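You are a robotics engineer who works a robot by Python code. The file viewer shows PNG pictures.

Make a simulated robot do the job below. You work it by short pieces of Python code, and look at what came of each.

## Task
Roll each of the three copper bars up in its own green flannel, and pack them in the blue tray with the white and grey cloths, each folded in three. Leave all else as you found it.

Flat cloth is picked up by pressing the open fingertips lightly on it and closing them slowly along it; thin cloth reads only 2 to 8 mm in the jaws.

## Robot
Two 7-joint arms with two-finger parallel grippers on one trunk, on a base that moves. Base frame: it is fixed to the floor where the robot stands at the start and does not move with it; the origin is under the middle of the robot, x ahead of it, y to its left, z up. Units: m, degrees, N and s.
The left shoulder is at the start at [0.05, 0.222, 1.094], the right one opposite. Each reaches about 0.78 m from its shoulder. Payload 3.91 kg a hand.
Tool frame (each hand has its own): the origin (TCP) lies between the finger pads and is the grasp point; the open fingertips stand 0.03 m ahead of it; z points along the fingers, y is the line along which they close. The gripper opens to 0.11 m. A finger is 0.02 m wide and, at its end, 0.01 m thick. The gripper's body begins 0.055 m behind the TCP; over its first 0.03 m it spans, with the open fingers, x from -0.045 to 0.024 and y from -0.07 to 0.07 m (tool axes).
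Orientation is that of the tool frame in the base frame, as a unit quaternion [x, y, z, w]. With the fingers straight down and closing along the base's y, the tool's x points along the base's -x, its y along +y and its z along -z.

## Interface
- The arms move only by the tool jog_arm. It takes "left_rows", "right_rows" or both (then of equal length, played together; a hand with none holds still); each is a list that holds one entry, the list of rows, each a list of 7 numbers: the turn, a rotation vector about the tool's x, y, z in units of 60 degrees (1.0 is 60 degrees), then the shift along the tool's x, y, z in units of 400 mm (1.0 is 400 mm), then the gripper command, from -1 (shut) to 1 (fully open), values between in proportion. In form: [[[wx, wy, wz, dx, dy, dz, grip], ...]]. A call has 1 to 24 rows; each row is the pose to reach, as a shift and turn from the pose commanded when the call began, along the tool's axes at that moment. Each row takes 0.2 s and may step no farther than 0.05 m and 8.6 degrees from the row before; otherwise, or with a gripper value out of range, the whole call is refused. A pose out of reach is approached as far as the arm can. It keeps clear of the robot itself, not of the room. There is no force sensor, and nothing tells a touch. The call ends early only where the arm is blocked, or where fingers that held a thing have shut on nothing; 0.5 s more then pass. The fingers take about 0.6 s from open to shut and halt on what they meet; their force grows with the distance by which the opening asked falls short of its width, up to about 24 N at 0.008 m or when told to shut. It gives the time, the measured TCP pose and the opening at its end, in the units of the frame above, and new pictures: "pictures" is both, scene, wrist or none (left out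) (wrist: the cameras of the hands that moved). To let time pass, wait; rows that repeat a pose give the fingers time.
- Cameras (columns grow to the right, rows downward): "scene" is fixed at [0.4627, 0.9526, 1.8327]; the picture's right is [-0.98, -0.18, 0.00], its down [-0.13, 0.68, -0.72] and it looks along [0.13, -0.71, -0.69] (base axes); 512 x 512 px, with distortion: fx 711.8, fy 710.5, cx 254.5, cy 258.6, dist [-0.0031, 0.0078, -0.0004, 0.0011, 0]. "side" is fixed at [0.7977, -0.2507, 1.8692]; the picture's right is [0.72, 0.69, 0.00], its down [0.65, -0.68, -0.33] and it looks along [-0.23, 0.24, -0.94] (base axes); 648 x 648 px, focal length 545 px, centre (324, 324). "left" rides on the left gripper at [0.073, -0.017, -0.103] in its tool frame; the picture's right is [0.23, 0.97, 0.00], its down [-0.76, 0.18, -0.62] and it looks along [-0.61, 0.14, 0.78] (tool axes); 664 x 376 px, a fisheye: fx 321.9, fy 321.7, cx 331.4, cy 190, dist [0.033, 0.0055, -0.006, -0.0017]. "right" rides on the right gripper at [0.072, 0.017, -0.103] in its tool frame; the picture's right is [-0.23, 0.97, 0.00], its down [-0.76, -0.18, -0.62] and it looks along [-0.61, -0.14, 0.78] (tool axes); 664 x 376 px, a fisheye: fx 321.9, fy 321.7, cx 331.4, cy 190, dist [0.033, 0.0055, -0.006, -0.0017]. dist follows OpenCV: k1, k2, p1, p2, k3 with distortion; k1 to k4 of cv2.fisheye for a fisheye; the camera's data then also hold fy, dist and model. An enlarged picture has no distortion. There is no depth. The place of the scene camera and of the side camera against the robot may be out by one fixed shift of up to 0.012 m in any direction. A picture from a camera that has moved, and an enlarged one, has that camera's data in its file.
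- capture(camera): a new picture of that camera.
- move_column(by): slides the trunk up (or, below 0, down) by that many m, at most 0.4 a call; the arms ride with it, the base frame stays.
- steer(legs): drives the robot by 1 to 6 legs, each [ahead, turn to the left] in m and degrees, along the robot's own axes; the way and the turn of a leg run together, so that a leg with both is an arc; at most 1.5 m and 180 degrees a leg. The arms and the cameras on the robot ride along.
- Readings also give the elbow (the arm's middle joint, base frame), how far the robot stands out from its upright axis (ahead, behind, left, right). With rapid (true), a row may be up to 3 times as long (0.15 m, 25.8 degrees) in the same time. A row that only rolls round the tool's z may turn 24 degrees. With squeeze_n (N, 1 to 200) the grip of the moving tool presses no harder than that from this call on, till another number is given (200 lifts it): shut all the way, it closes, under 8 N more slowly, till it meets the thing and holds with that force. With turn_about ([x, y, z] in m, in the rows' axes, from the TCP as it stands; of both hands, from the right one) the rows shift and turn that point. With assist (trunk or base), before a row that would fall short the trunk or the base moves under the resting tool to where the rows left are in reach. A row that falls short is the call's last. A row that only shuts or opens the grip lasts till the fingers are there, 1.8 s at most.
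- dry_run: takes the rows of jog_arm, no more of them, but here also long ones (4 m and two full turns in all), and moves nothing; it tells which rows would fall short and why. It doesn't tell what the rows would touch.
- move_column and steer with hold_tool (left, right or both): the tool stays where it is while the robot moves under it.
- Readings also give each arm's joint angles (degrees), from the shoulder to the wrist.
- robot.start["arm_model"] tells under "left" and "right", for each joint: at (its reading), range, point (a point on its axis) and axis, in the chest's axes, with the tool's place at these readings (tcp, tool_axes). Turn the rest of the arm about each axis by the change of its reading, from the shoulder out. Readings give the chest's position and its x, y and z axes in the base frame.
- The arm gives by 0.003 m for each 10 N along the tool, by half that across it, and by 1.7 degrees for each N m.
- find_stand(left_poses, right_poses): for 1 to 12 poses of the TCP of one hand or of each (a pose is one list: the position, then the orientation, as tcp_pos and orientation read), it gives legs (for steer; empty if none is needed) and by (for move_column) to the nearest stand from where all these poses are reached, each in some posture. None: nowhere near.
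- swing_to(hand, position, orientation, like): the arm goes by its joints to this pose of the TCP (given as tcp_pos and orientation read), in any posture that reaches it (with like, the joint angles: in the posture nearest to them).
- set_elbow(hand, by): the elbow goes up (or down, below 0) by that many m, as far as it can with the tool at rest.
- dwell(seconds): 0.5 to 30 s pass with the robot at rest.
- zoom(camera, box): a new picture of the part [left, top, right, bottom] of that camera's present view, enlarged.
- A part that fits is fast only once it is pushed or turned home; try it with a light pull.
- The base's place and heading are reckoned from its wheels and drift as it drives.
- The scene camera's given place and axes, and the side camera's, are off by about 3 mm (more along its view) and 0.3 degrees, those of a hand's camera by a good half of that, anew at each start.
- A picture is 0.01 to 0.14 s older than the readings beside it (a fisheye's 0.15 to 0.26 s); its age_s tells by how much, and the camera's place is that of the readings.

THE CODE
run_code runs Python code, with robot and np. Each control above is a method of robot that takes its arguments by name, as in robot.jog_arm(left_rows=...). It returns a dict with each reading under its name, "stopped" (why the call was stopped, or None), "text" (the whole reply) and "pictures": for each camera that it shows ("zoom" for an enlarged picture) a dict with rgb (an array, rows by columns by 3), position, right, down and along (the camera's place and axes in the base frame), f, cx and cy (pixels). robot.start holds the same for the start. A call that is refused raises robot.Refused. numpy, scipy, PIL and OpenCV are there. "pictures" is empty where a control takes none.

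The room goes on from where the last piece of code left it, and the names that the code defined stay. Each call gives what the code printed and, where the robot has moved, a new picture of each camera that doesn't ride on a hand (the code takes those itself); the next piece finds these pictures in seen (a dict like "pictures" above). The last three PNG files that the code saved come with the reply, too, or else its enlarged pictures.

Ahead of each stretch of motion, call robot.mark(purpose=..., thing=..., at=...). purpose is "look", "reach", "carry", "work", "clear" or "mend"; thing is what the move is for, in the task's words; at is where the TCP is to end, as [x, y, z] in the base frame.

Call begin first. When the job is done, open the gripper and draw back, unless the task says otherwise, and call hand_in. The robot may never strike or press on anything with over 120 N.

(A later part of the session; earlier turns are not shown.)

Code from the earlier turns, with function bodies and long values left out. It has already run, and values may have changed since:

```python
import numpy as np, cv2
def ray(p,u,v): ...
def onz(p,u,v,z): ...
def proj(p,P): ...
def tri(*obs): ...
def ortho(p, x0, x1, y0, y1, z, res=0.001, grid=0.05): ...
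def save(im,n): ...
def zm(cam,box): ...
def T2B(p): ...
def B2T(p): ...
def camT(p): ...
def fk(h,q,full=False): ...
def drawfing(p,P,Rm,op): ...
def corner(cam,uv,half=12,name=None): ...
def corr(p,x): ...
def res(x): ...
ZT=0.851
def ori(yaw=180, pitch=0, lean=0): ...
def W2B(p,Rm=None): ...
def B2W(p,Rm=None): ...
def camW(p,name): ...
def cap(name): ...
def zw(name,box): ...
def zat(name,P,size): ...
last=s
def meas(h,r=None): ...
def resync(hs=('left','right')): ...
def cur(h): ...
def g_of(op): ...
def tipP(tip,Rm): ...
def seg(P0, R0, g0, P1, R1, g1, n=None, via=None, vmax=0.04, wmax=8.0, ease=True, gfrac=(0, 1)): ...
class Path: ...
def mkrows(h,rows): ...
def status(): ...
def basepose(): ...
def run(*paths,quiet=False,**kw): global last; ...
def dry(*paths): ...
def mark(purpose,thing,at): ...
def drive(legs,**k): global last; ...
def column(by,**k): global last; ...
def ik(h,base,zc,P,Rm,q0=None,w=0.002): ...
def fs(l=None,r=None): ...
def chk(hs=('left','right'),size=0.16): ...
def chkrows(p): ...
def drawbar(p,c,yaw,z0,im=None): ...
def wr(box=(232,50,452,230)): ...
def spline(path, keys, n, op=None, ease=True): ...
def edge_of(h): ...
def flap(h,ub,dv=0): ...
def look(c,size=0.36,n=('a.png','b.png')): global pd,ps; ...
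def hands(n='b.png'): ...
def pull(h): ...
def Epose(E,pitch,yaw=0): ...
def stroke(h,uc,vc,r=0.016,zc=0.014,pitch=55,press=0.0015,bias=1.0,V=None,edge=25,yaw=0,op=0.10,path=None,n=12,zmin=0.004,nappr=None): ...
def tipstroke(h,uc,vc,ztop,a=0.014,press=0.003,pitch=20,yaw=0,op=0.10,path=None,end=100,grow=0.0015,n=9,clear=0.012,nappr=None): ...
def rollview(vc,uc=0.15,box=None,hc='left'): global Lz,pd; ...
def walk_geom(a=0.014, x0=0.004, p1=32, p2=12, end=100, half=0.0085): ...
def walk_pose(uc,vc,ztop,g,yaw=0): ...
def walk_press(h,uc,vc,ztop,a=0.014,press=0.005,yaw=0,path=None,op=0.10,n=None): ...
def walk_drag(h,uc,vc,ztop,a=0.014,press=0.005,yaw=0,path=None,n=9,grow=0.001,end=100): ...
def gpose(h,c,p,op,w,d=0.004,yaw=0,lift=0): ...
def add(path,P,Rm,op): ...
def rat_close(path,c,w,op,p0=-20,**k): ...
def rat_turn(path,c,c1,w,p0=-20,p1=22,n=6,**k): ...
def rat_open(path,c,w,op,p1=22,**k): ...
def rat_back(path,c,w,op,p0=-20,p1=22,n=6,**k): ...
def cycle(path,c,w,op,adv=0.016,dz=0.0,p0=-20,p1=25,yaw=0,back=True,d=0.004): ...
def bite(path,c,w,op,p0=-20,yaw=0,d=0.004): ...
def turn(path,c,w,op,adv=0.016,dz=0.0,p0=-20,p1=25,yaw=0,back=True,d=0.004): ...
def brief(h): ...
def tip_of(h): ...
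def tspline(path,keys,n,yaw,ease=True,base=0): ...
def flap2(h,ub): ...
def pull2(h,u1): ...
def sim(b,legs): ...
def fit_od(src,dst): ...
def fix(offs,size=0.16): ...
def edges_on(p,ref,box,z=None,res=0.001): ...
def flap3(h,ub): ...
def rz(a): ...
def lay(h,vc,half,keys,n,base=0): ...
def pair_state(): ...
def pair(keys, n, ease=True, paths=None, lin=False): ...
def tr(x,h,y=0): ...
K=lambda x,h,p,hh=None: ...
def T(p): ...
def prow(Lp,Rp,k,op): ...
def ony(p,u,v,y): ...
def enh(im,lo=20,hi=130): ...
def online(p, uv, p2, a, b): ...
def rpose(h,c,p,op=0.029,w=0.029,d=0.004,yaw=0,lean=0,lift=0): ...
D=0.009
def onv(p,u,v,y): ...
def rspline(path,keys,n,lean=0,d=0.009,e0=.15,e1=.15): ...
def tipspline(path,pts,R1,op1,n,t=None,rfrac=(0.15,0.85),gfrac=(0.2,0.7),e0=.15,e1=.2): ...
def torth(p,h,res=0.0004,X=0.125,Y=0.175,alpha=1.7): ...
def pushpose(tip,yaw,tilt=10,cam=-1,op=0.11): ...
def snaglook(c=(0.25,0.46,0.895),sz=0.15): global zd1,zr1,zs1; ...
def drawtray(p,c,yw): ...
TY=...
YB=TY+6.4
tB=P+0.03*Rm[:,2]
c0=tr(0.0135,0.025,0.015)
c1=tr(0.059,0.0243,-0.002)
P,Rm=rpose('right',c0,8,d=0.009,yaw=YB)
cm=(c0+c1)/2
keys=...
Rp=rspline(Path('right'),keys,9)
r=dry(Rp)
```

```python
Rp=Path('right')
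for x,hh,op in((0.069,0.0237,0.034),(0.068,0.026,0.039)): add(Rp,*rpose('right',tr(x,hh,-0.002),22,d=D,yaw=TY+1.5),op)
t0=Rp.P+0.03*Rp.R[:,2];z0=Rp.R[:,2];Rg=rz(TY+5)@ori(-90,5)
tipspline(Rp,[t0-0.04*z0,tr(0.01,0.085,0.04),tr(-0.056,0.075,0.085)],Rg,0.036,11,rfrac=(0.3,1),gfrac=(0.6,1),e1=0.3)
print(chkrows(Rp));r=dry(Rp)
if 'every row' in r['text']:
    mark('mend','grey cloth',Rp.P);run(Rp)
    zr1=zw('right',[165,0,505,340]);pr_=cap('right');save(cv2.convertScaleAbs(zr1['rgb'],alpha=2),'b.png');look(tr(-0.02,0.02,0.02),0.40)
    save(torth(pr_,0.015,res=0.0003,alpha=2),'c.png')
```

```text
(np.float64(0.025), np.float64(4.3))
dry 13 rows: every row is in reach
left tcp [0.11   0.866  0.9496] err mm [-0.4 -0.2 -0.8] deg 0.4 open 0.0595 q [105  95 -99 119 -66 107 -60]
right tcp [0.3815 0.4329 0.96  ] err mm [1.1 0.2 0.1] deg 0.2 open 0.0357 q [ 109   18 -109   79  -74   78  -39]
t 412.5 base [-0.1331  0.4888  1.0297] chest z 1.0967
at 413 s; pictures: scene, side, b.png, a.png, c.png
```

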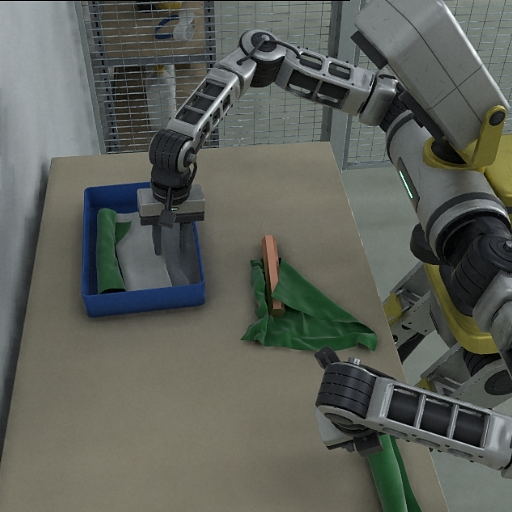

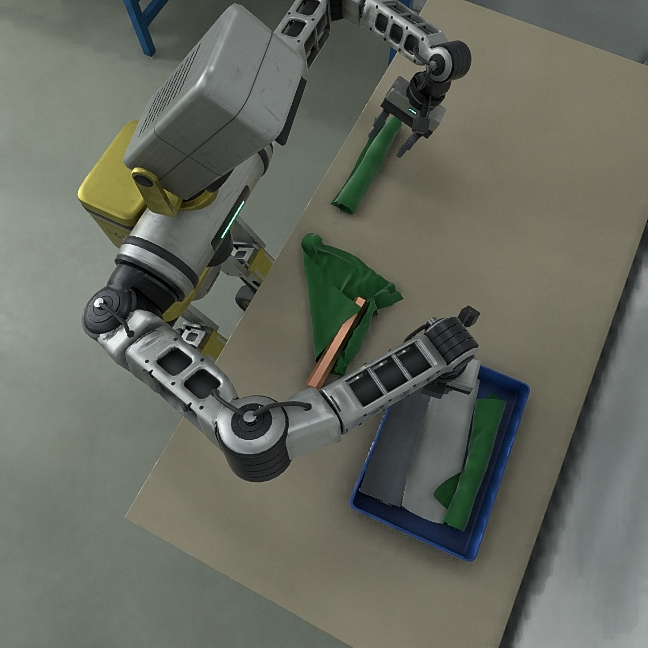

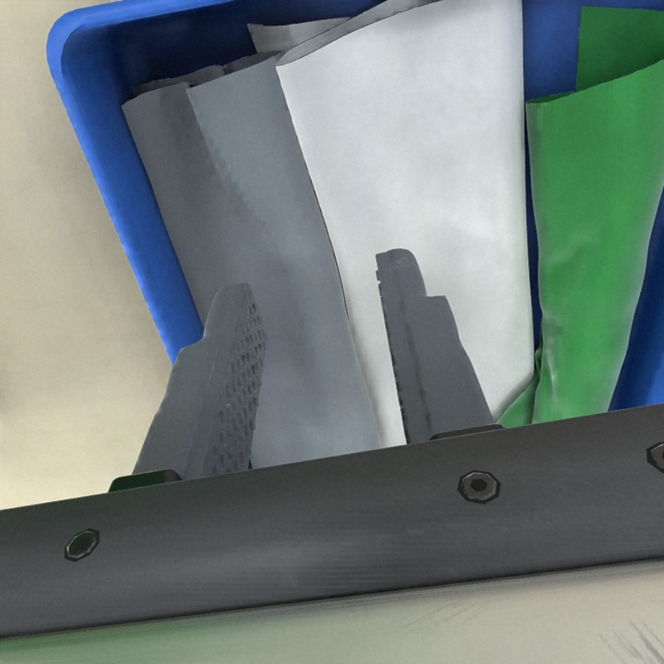

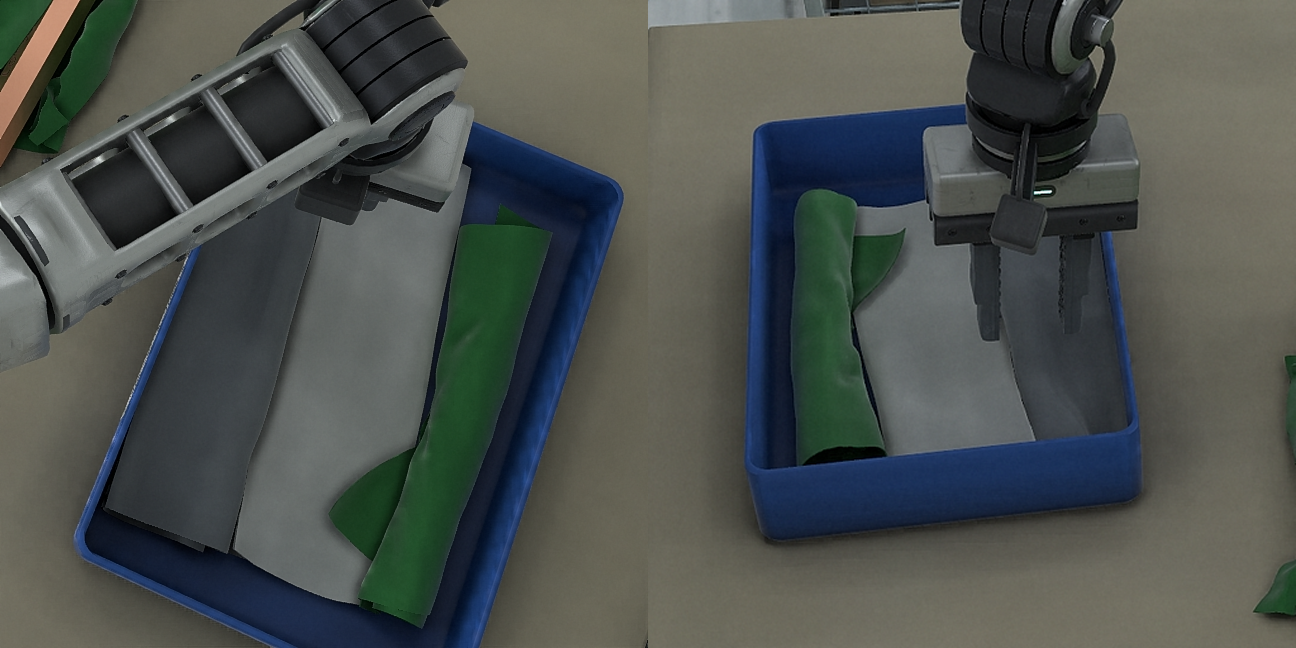

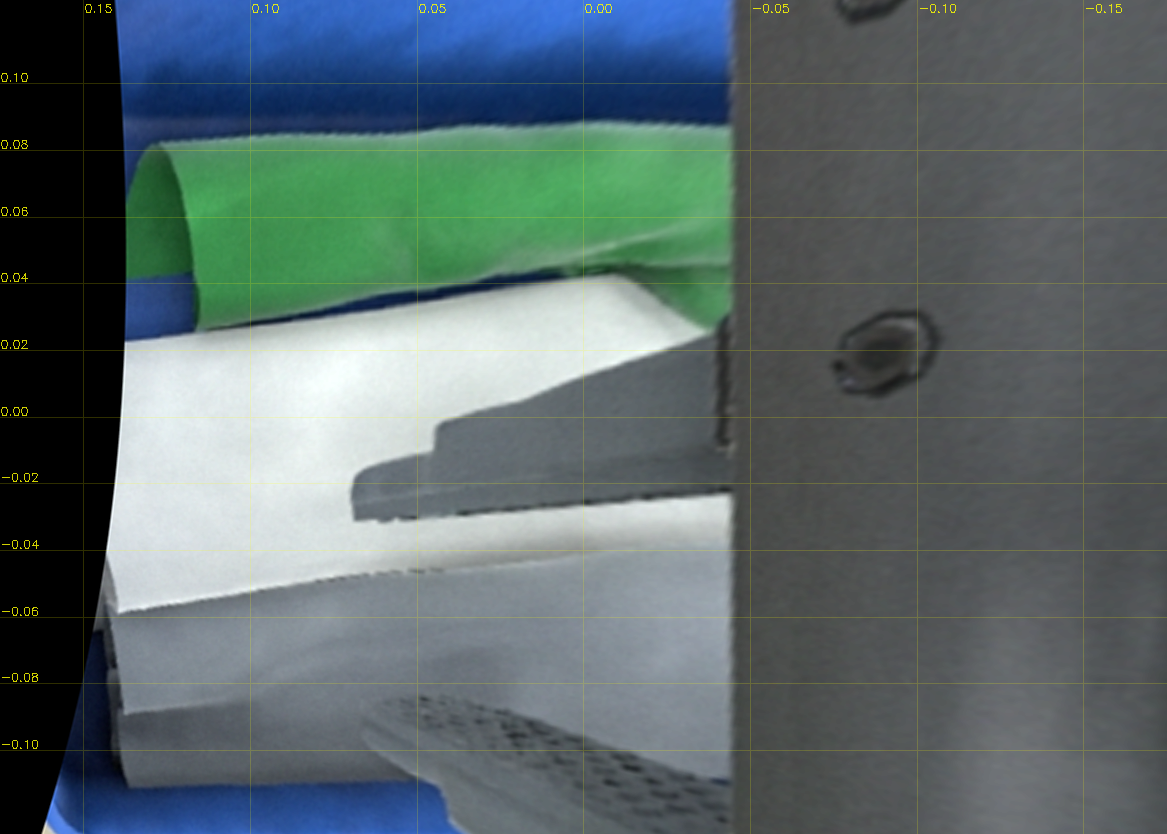

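```python
Rg=rz(TY+9)@ori(-90,0);tg=tr(-0.0615,0.0155,0.08)
Rp=Path('right');tipspline(Rp,[tg+[0,0,0.028],tg],Rg,0.033,7,rfrac=(0,0.6),e1=0.35)
print(chkrows(Rp));r=dry(Rp)
if 'every row' in r['text']:
    mark('mend','grey cloth',Rp.P);run(Rp);a_=cv2.convertScaleAbs(zw('right',[205,10,465,270])['rgb'],alpha=2)
    Rp=Path('right')
    for o in(0.024,0.015,0.006,0): add(Rp,tipP(tg,Rg),Rg,o)
    run(Rp);save(np.hstack([a_,cv2.convertScaleAbs(zw('right',[205,10,465,270])['rgb'],alpha=2)]),'b.png');look(tg,0.26)
```

```text
(np.float64(0.012), np.float64(2.7))
dry 7 rows: every row is in reach
left tcp [0.11   0.866  0.9496] err mm [-0.4 -0.2 -0.8] deg 0.4 open 0.0595 q [105  95 -99 119 -66 107 -60]
right tcp [0.3783 0.428  0.9007] err mm [0.5 0.2 0.2] deg 0.4 open 0.0325 q [ 103   17 -112   77  -74   76  -44]
t 414.2 base [-0.1331  0.4888  1.0297] chest z 1.0971
left tcp [0.1098 0.8661 0.9496] err mm [-0.6 -0.2 -0.8] deg 0.4 open 0.0595 q [105  95 -99 119 -66 107 -60]
right tcp [0.3782 0.4283 0.9014] err mm [0.5 0.4 0.9] deg 0.3 open 0.0031 q [ 103   17 -112   77  -74   76  -45]
t 416.0 base [-0.1331  0.4888  1.0297] chest z 1.0971
at 416 s; pictures: scene, side, b.png, a.png
```

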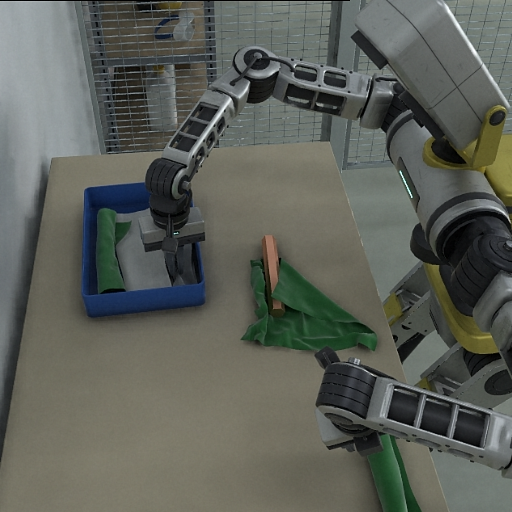

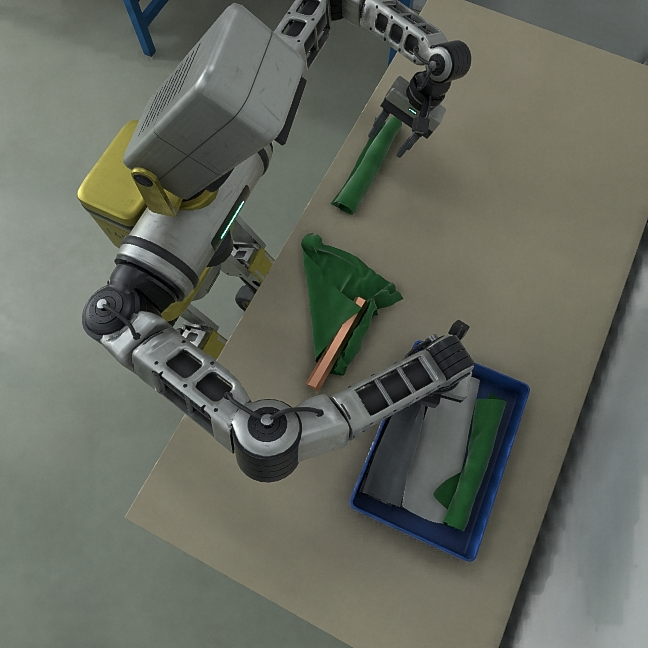

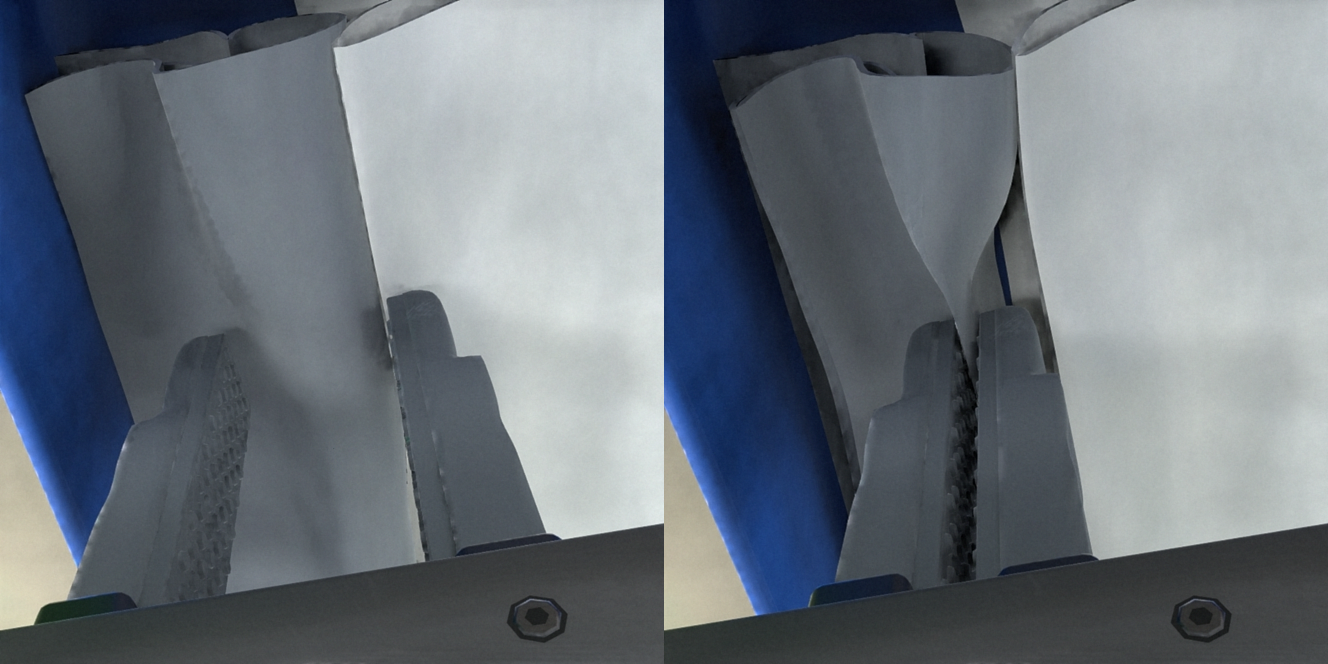

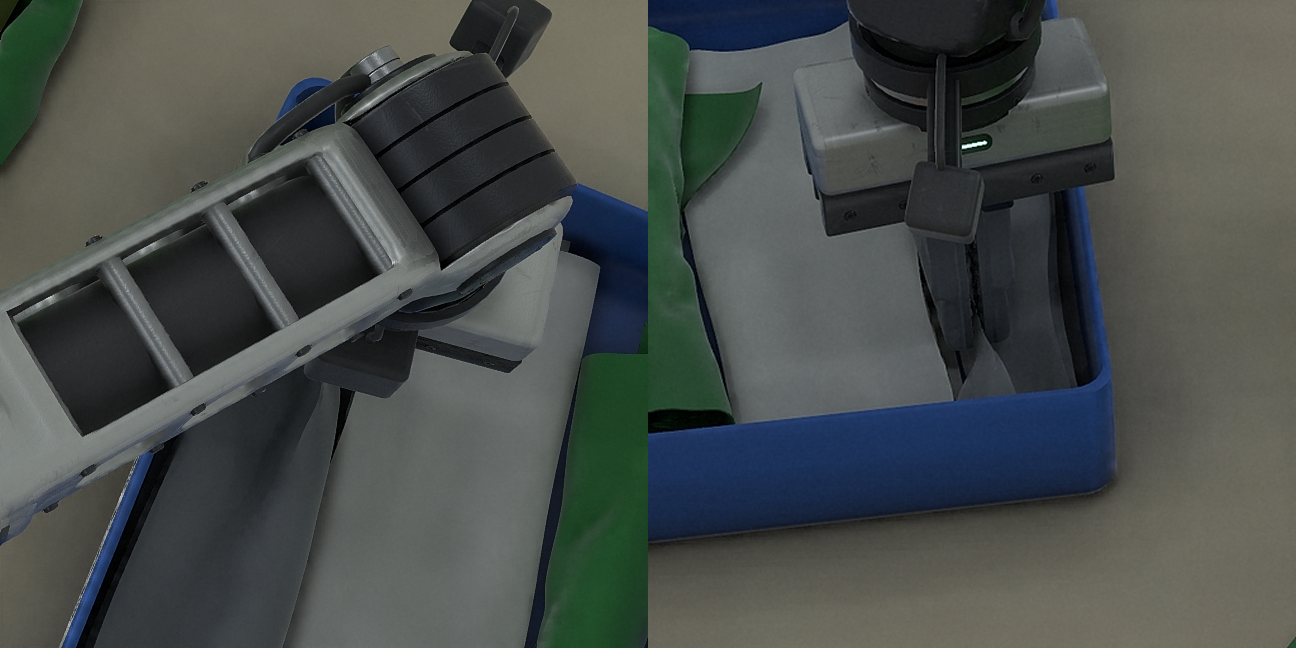

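```python
Rp=Path('right');tipspline(Rp,[tr(-0.054,0.027,0.079),tr(-0.036,0.029,0.076),tr(-0.018,0.024,0.073)],rz(TY)@ori(-90,0),0,8,rfrac=(0,1),e1=0.25)
r=dry(Rp)
if 'every row' in r['text']:
    mark('mend','grey cloth',Rp.P);run(Rp);save(cv2.convertScaleAbs(zw('right',[115,0,475,360])['rgb'],alpha=2),'b.png');look(tr(-0.03,0.015,0.0),0.38)
```

```text
dry 8 rows: every row is in reach
left tcp [0.1099 0.866  0.9496] err mm [-0.5 -0.2 -0.8] deg 0.4 open 0.0595 q [105  95 -99 119 -66 107 -60]
right tcp [0.4226 0.423  0.9097] err mm [1.1 0.3 0.7] deg 0.2 open 0.0034 q [ 101   12 -111   61  -72   79  -46]
t 418.2 base [-0.1331  0.4888  1.0297] chest z 1.0971
at 418 s; pictures: scene, side, b.png, a.png
```

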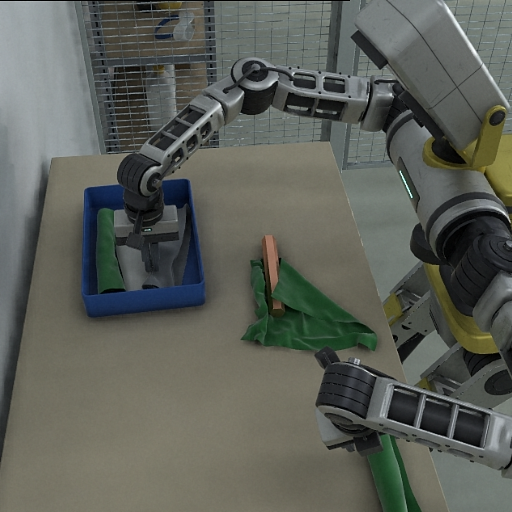

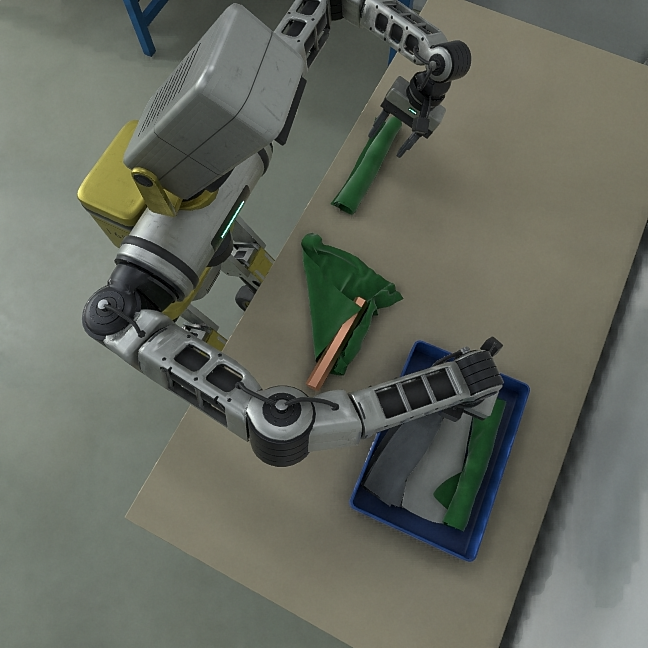

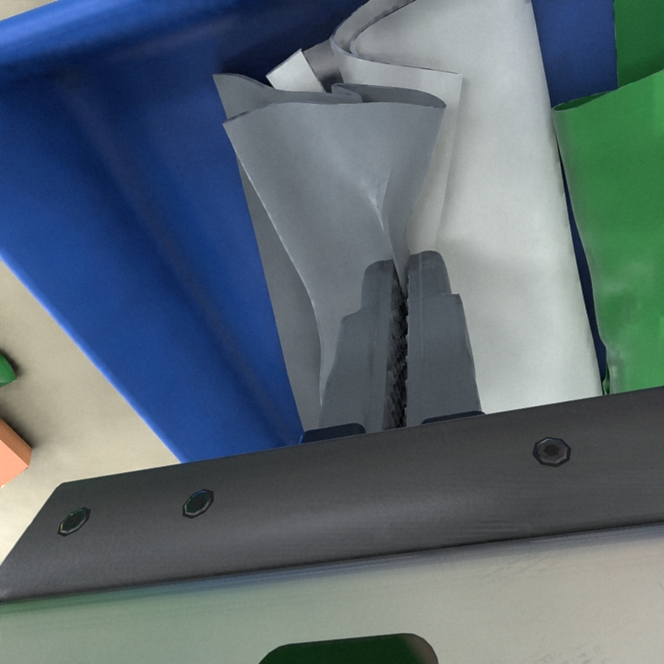

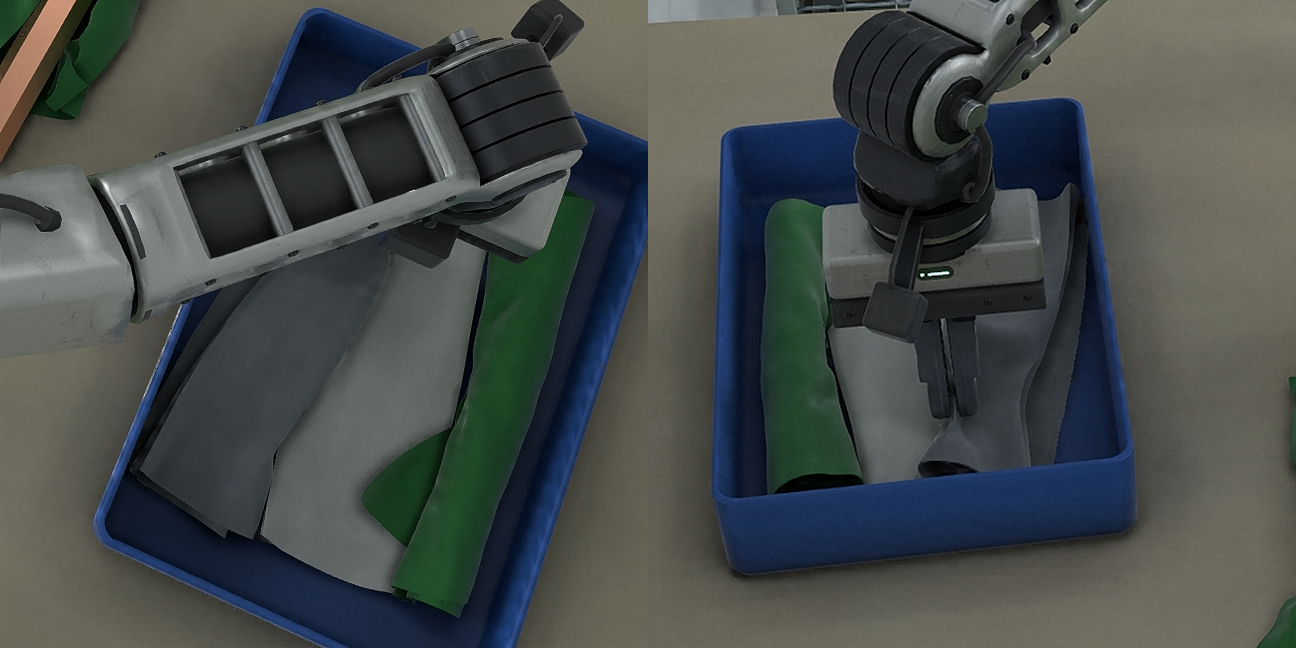

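```python
Rp=Path('right');R1=rz(TY)@ori(-90,35)
tipspline(Rp,[tr(-0.03,0.06,0.07),tr(-0.045,0.15,0.045),tr(-0.052,0.25,0.02),tr(-0.055,0.335,0.0)],R1,0,17,rfrac=(0.1,0.95),e1=0.2)
print(chkrows(Rp));r=dry(Rp)
if 'every row' in r['text']:
    mark('mend','grey cloth',Rp.P);run(Rp);look(tr(-0.03,0.12,0.0),0.6)
    z=zat('scene',tr(-0.02,0.02,0.02),0.34);z2=zat('side',tr(-0.02,0.02,0.02),0.36);save(cv2.convertScaleAbs(np.hstack([cv2.resize(z['rgb'],(800,800),interpolation=cv2.INTER_CUBIC),cv2.resize(z2['rgb'],(800,800),interpolation=cv2.INTER_CUBIC)]),alpha=1.7),'b.png')
```

```text
(np.float64(0.025), np.float64(4.4))
dry 17 rows: every row is in reach
left tcp [0.1099 0.866  0.9496] err mm [-0.5 -0.2 -0.8] deg 0.4 open 0.0595 q [105  95 -99 119 -66 107 -60]
right tcp [0.3708 0.348  1.2152] err mm [0.5 0.6 0.6] deg 0.2 open 0.0031 q [ 137   34 -102   90  -80   84  -37]
t 421.9 base [-0.133   0.4889  1.0297] chest z 1.0973
at 423 s; pictures: scene, side, a.png, b.png
```

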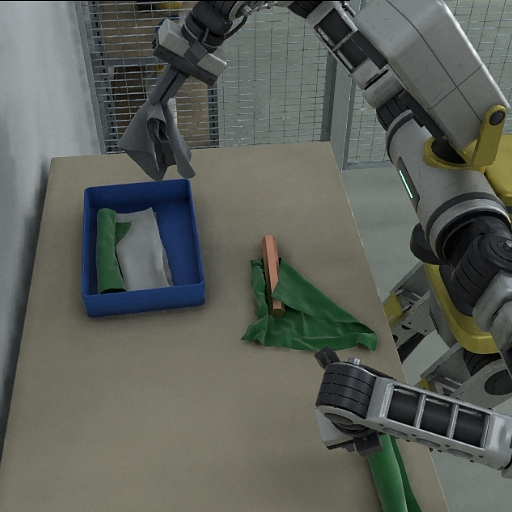

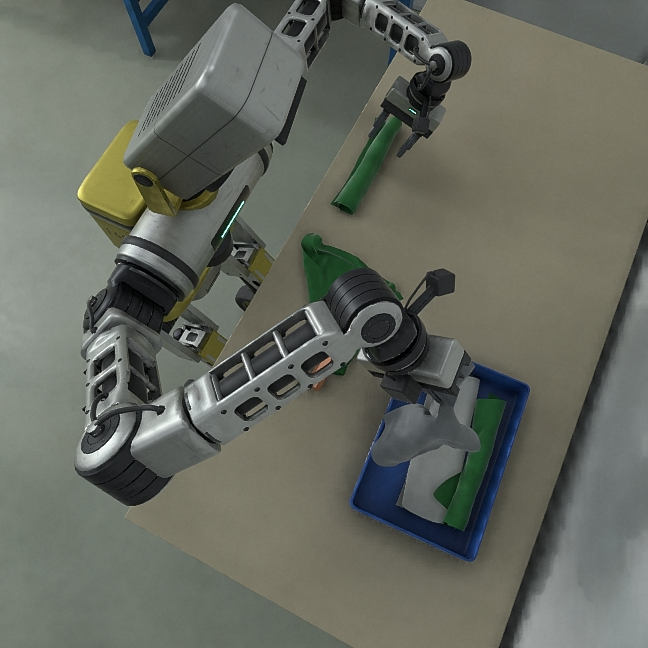

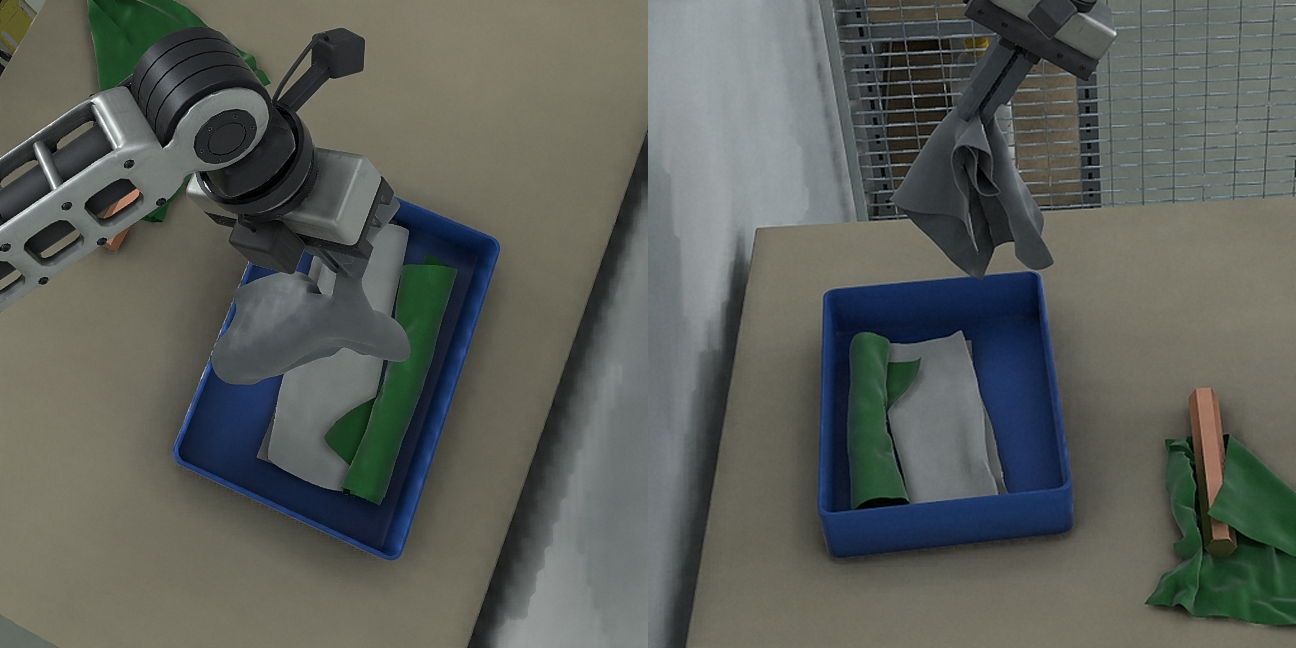

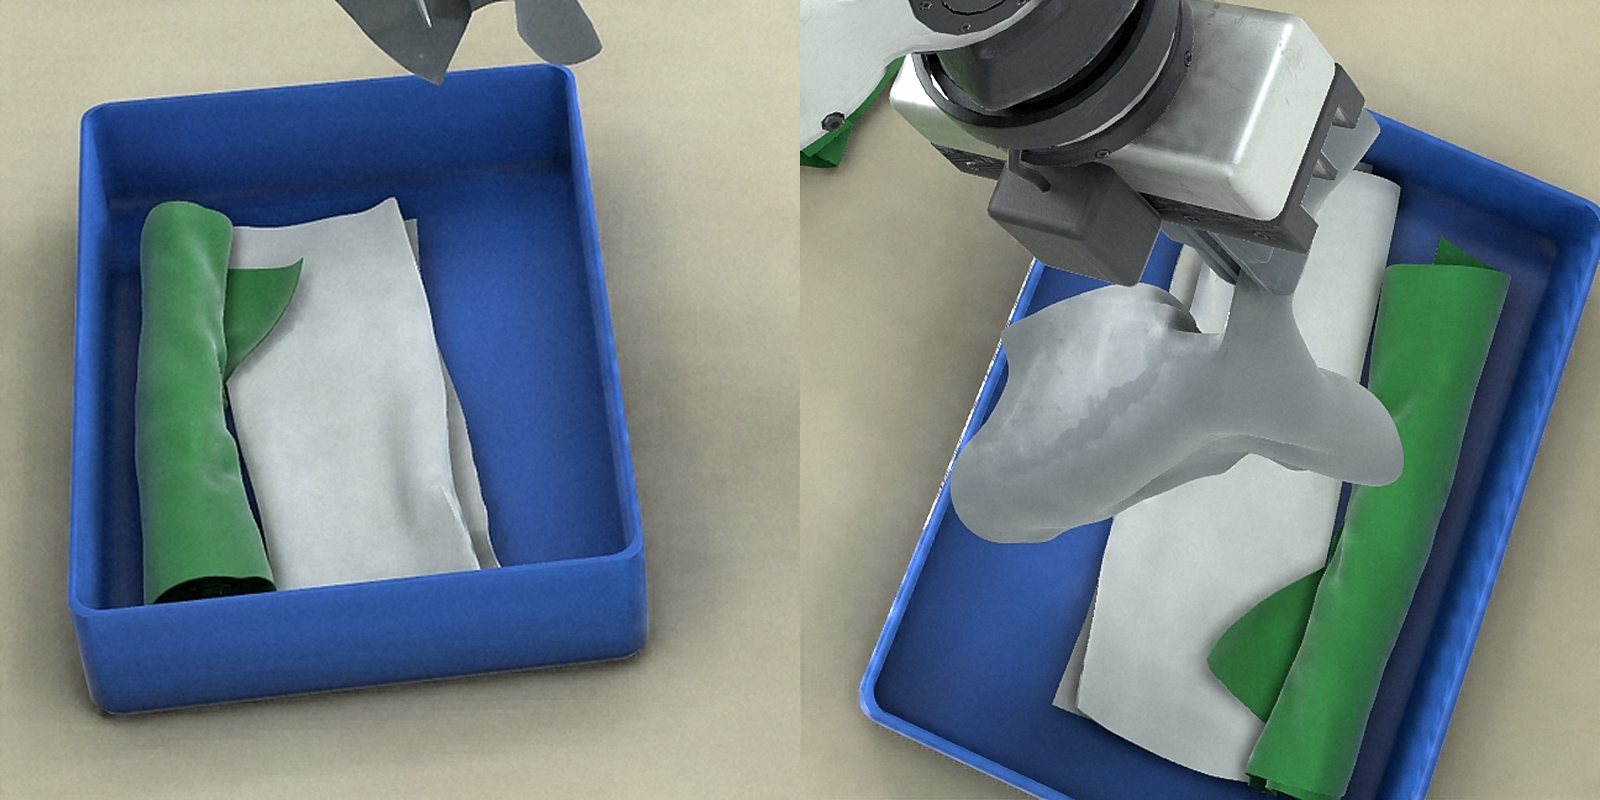

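```python
Rp=Path('right');R1=ori(-90,0)
tipspline(Rp,[[0.30,0.295,1.18],[0.24,0.25,1.115],[0.205,0.20,1.02],[0.165,0.135,0.925],[0.145,0.10,0.878]],R1,0,20,rfrac=(0.05,0.9),e1=0.2)
tp=np.array([0.145,0.10,0.878])
add(Rp,tipP(tp,R1),R1,0.014);add(Rp,tipP(tp+[0,0,0.004],R1),R1,0.028)
print(chkrows(Rp));r=dry(Rp)
R2=Path('right',start=(Rp.P,Rp.R,Rp.g));Rk=rz(2)@ori(0,0)
tk=np.array([0.1985,0.508,0.877])
tipspline(R2,[tp+[0.003,0.005,0.05],[0.165,0.22,0.975],[0.19,0.42,0.965],tk+[0,0,0.04]],Rk,0.042,19,rfrac=(0.15,0.95),e1=0.25)
print(chkrows(R2));r2=dry(R2)
if 'every row' in r['text'] and 'every row' in r2['text']:
    mark('mend','grey cloth',tipP(tp,R1));run(Rp)
    mark('mend','green flannel of roll A',R2.P);run(R2);look([0.19,0.35,0.87],0.6);hands()
```

```text
(np.float64(0.032), np.float64(3.7))
dry 22 rows: every row is in reach
(np.float64(0.448), np.float64(35.1))
dry 19 rows: every row is in reach
left tcp [0.11   0.866  0.9496] err mm [-0.4 -0.2 -0.8] deg 0.5 open 0.0595 q [105  95 -99 119 -66 107 -60]
right tcp [0.1458 0.1002 0.9125] err mm [0.8 0.2 0.5] deg 0.4 open 0.0282 q [ 124  103 -118  131  -92   98  -59]
t 430.9 base [-0.1331  0.4888  1.0297] chest z 1.0977
Traceback (most recent call last):
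  File "code154", line 12, in <module>
    mark('mend','green flannel of roll A',R2.P);run(R2);look([0.19,0.35,0.87],0.6);hands()
                                                ~~~^^^^
  File "code11", line 91, in run
    last=robot.jog_arm(**a,**kw)
Refused: row 8 steps farther than a row can; nothing moved
at 431 s; pictures: scene, side
```

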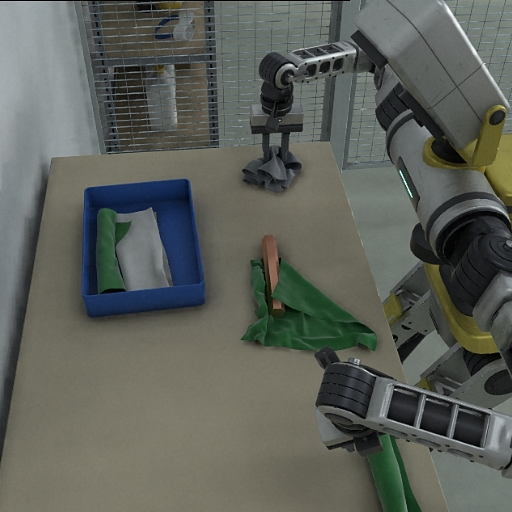

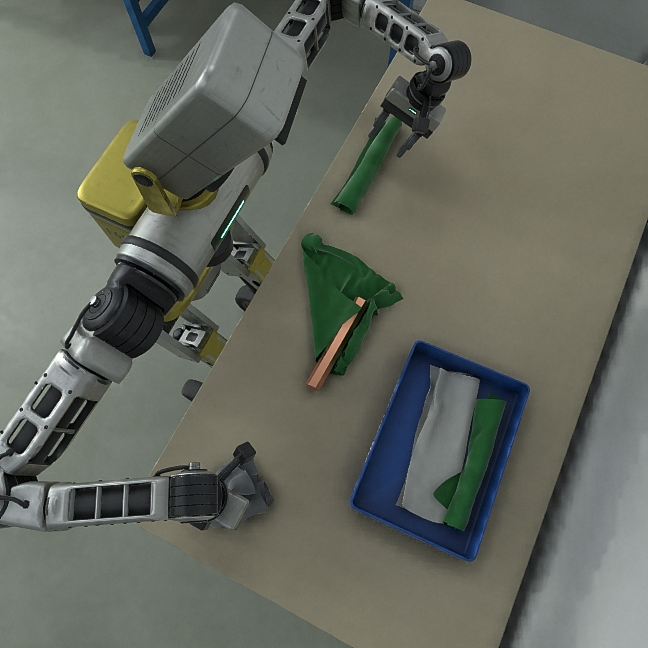

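```python
cb=np.array([0.1955,0.448,0.8645]);YA=-2.6
Rb=rz(YA)@ori(-90,0);tp=tip_of('right')
Rp=Path('right');tipspline(Rp,[tp+[0.003,0.005,0.05],[0.165,0.22,0.965],[0.19,0.39,0.955],cb+[0,0,0.035]],Rb,0.036,17,e1=0.25)
print(chkrows(Rp));r=dry(Rp)
if 'every row' in r['text']:
    mark('mend','copper bar A',tipP(cb,Rb));run(Rp)
    zr1=zw('right',[195,0,475,280]);zs=zat('scene',cb,0.3)
    save(cv2.convertScaleAbs(np.hstack([drawbar(zr1,cb,YA,ZT+0.0015),cv2.resize(drawbar(zs,cb,YA,ZT+0.0015),(664,664))]),alpha=1.5),'a.png')
    z1=zat('side',[0.17,0.13,0.86],0.22);z2=zat('scene',[0.17,0.13,0.86],0.22)
    save(cv2.convertScaleAbs(np.hstack([cv2.resize(z1['rgb'],(800,800),interpolation=cv2.INTER_CUBIC),cv2.resize(z2['rgb'],(800,800),interpolation=cv2.INTER_CUBIC)]),alpha=1.8),'b.png')
```

```text
(np.float64(0.039), np.float64(0.4))
dry 17 rows: every row is in reach
left tcp [0.11   0.866  0.9496] err mm [-0.4 -0.2 -0.8] deg 0.5 open 0.0595 q [105  95 -99 119 -66 107 -60]
right tcp [0.1967 0.4484 0.9294] err mm [ 1.2  0.3 -0.1] deg 0.3 open 0.0372 q [ 114   23 -109  119  -74   72    3]
t 434.7 base [-0.1331  0.4888  1.0297] chest z 1.0963
at 435 s; pictures: scene, side, a.png, b.png
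```

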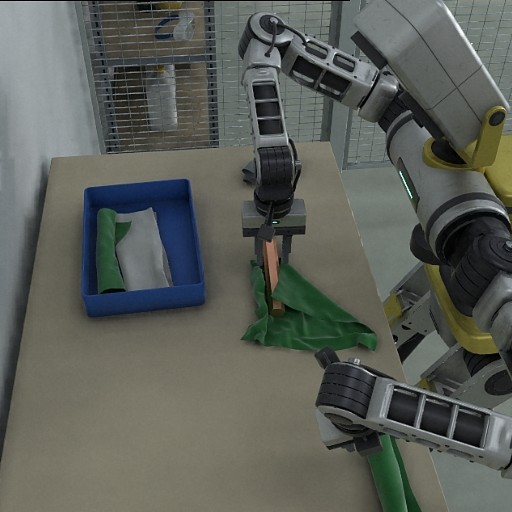

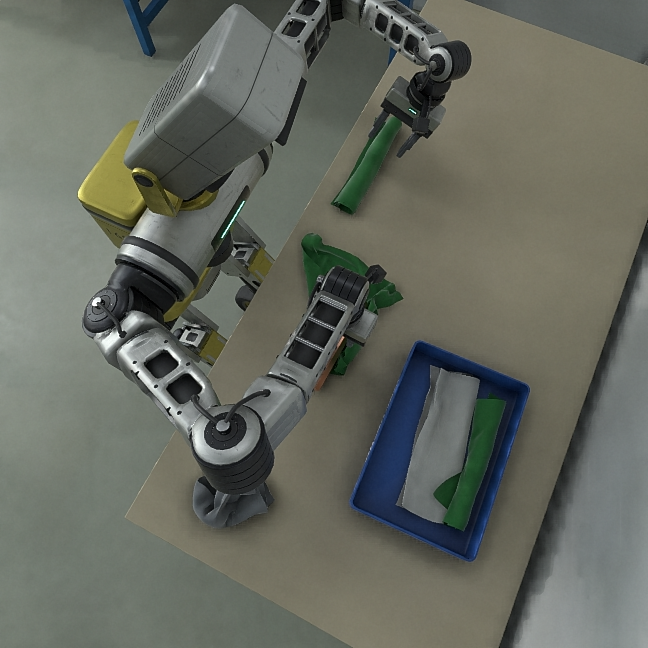

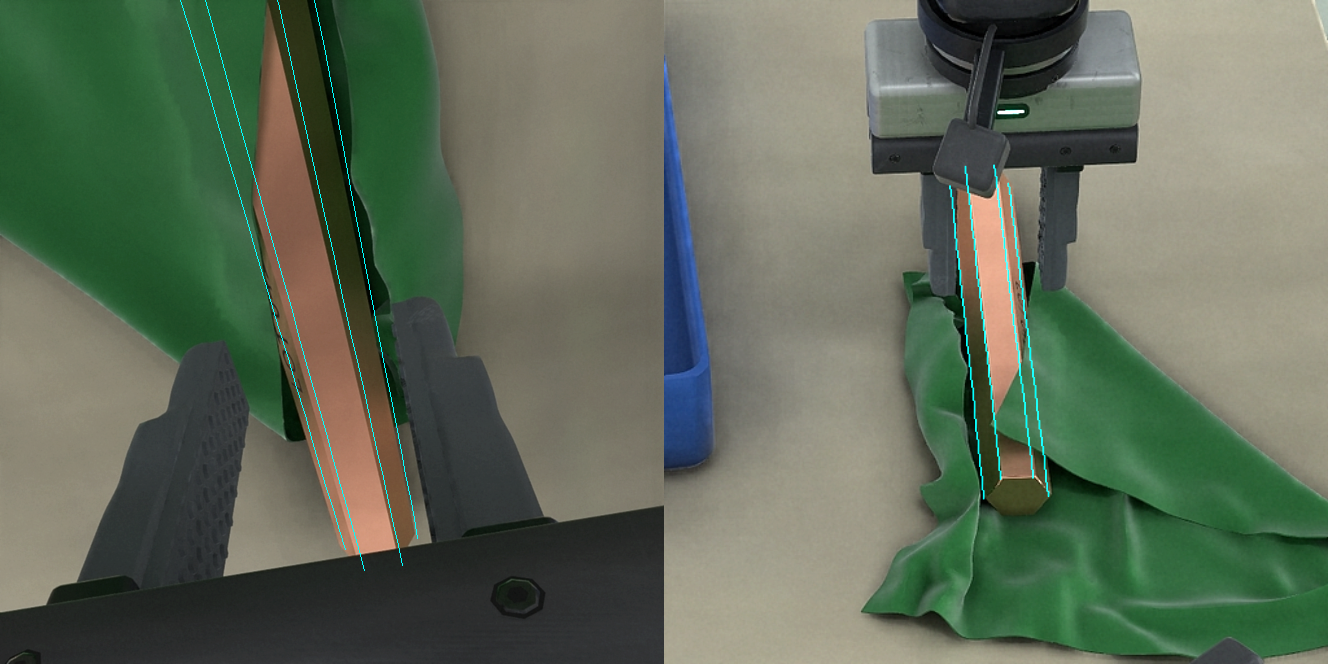

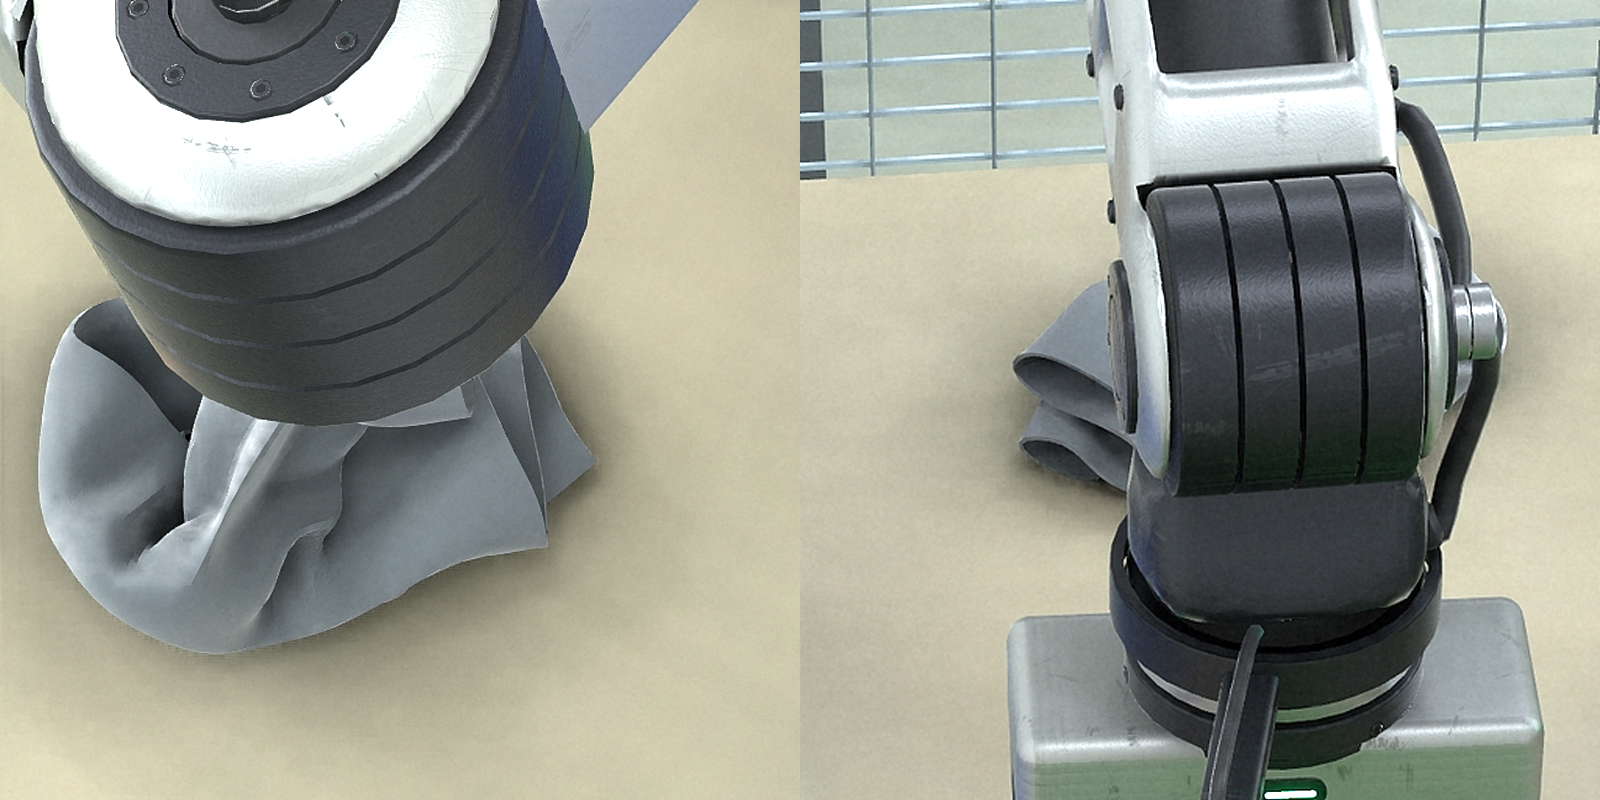

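```python
tb=np.array([0.1945,0.448,0.8565])
Rp=Path('right').tip(tb,Rb,n=6);add(Rp,Rp.P,Rb,0.03);add(Rp,Rp.P,Rb,0)
run(Rp)
if 0.023<last['right_opening']<0.033:
    Rp=Path('right');tipspline(Rp,[tb+[0.001,-0.002,0.015],tb+[0.010,-0.025,0.034]],Rb,0,6,e1=0.3)
    run(Rp);look(cb,0.36);save(cv2.convertScaleAbs(zw('right',[195,0,475,280])['rgb'],alpha=1.6),'b.png')
```

```text
left tcp [0.1101 0.866  0.9496] err mm [-0.3 -0.3 -0.8] deg 0.4 open 0.0595 q [105  95 -99 119 -66 107 -60]
right tcp [0.1958 0.4486 0.8866] err mm [1.3 0.6 0.1] deg 0.5 open 0.0285 q [ 110   21 -114  120  -81   67    7]
t 437.6 base [-0.1331  0.4888  1.0297] chest z 1.0973
left tcp [0.1103 0.8659 0.9496] err mm [-0.1 -0.3 -0.8] deg 0.5 open 0.0595 q [105  95 -99 119 -66 107 -60]
right tcp [0.2057 0.4235 0.9211] err mm [1.2 0.5 0.6] deg 0.2 open 0.0285 q [ 114   27 -112  121  -76   71    1]
t 439.2 base [-0.133   0.4889  1.0297] chest z 1.0973
at 439 s; pictures: scene, side, a.png, b.png
```

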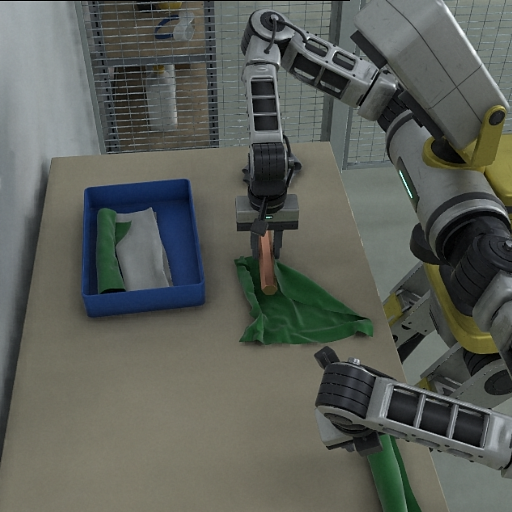

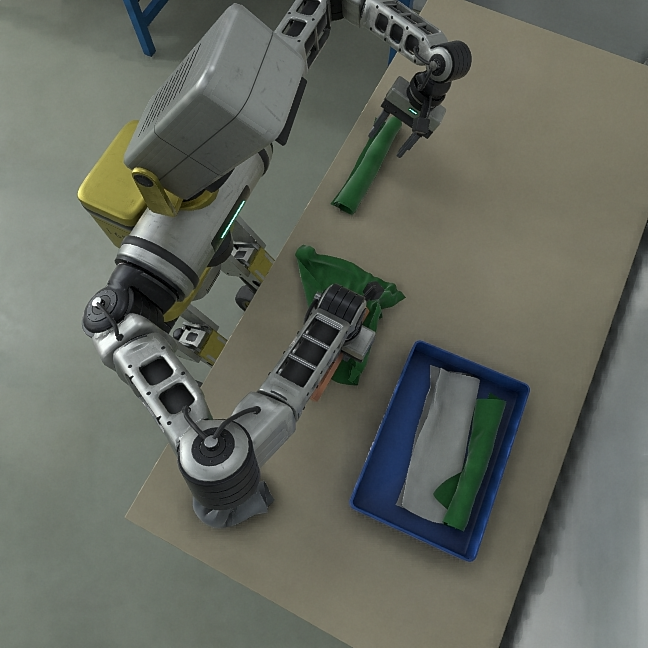

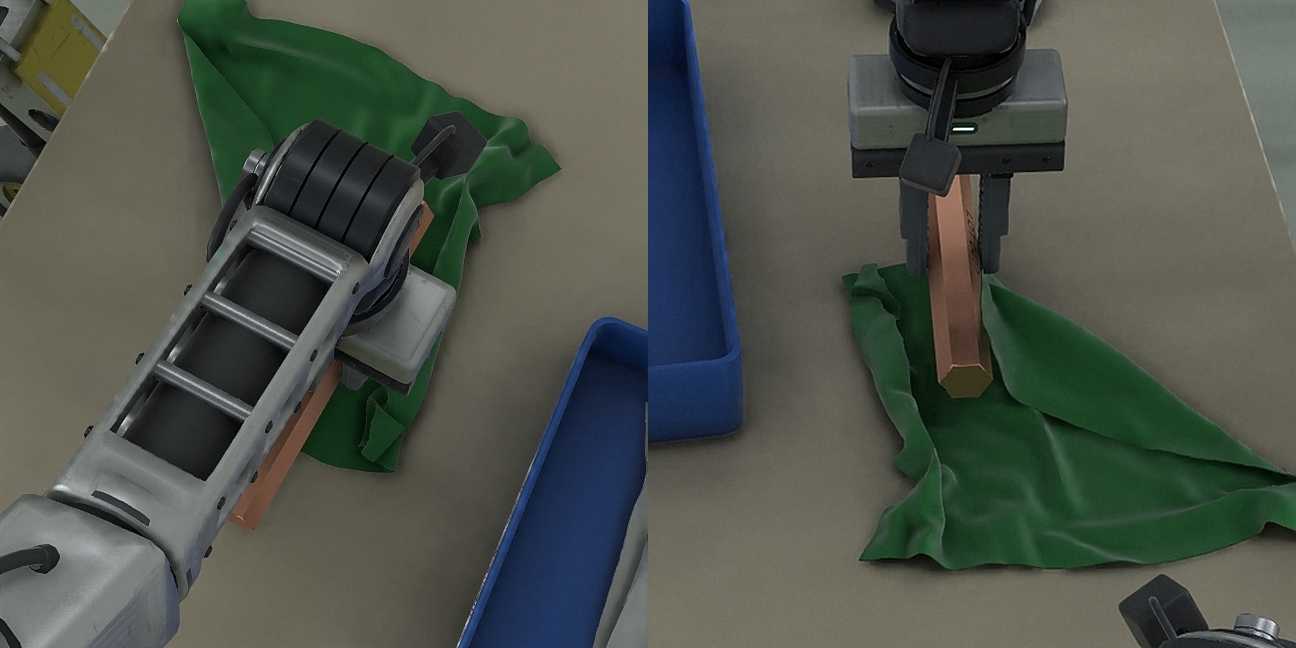

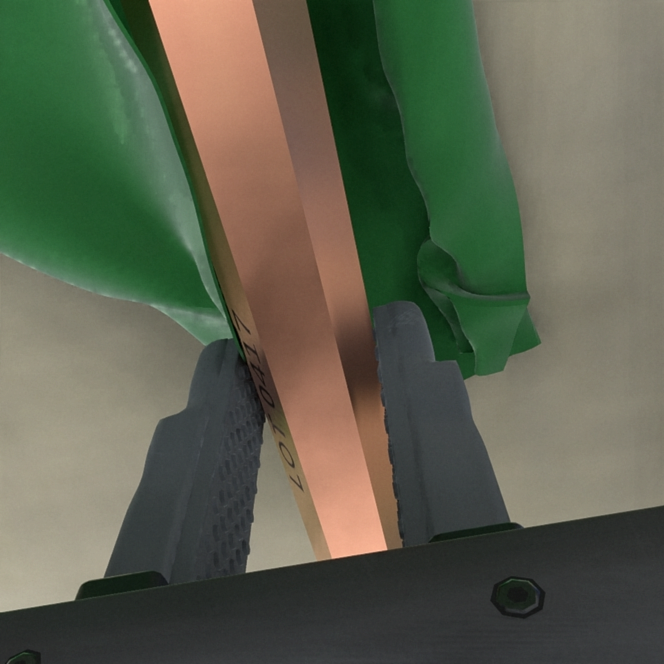

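```python
Rb2=rz(-90)@ori(-90,0);tb2=np.array([0.195,0.30,0.8555])
Rp=Path('right');tipspline(Rp,[[0.202,0.385,0.894],[0.197,0.325,0.888],tb2+[0,0,0.012],tb2],Rb2,0,19,rfrac=(0,0.85),e1=0.25)
print(chkrows(Rp));r=dry(Rp)
if 'every row' in r['text'] and chkrows(Rp)[1]<8.6:
    mark('mend','copper bar A',Rp.P);run(Rp);look([0.18,0.42,0.86],0.45);hands()
```

```text
(np.float64(0.011), np.float64(10.1))
dry 19 rows: every row is in reach
at 439 s; pictures: scene, side
```

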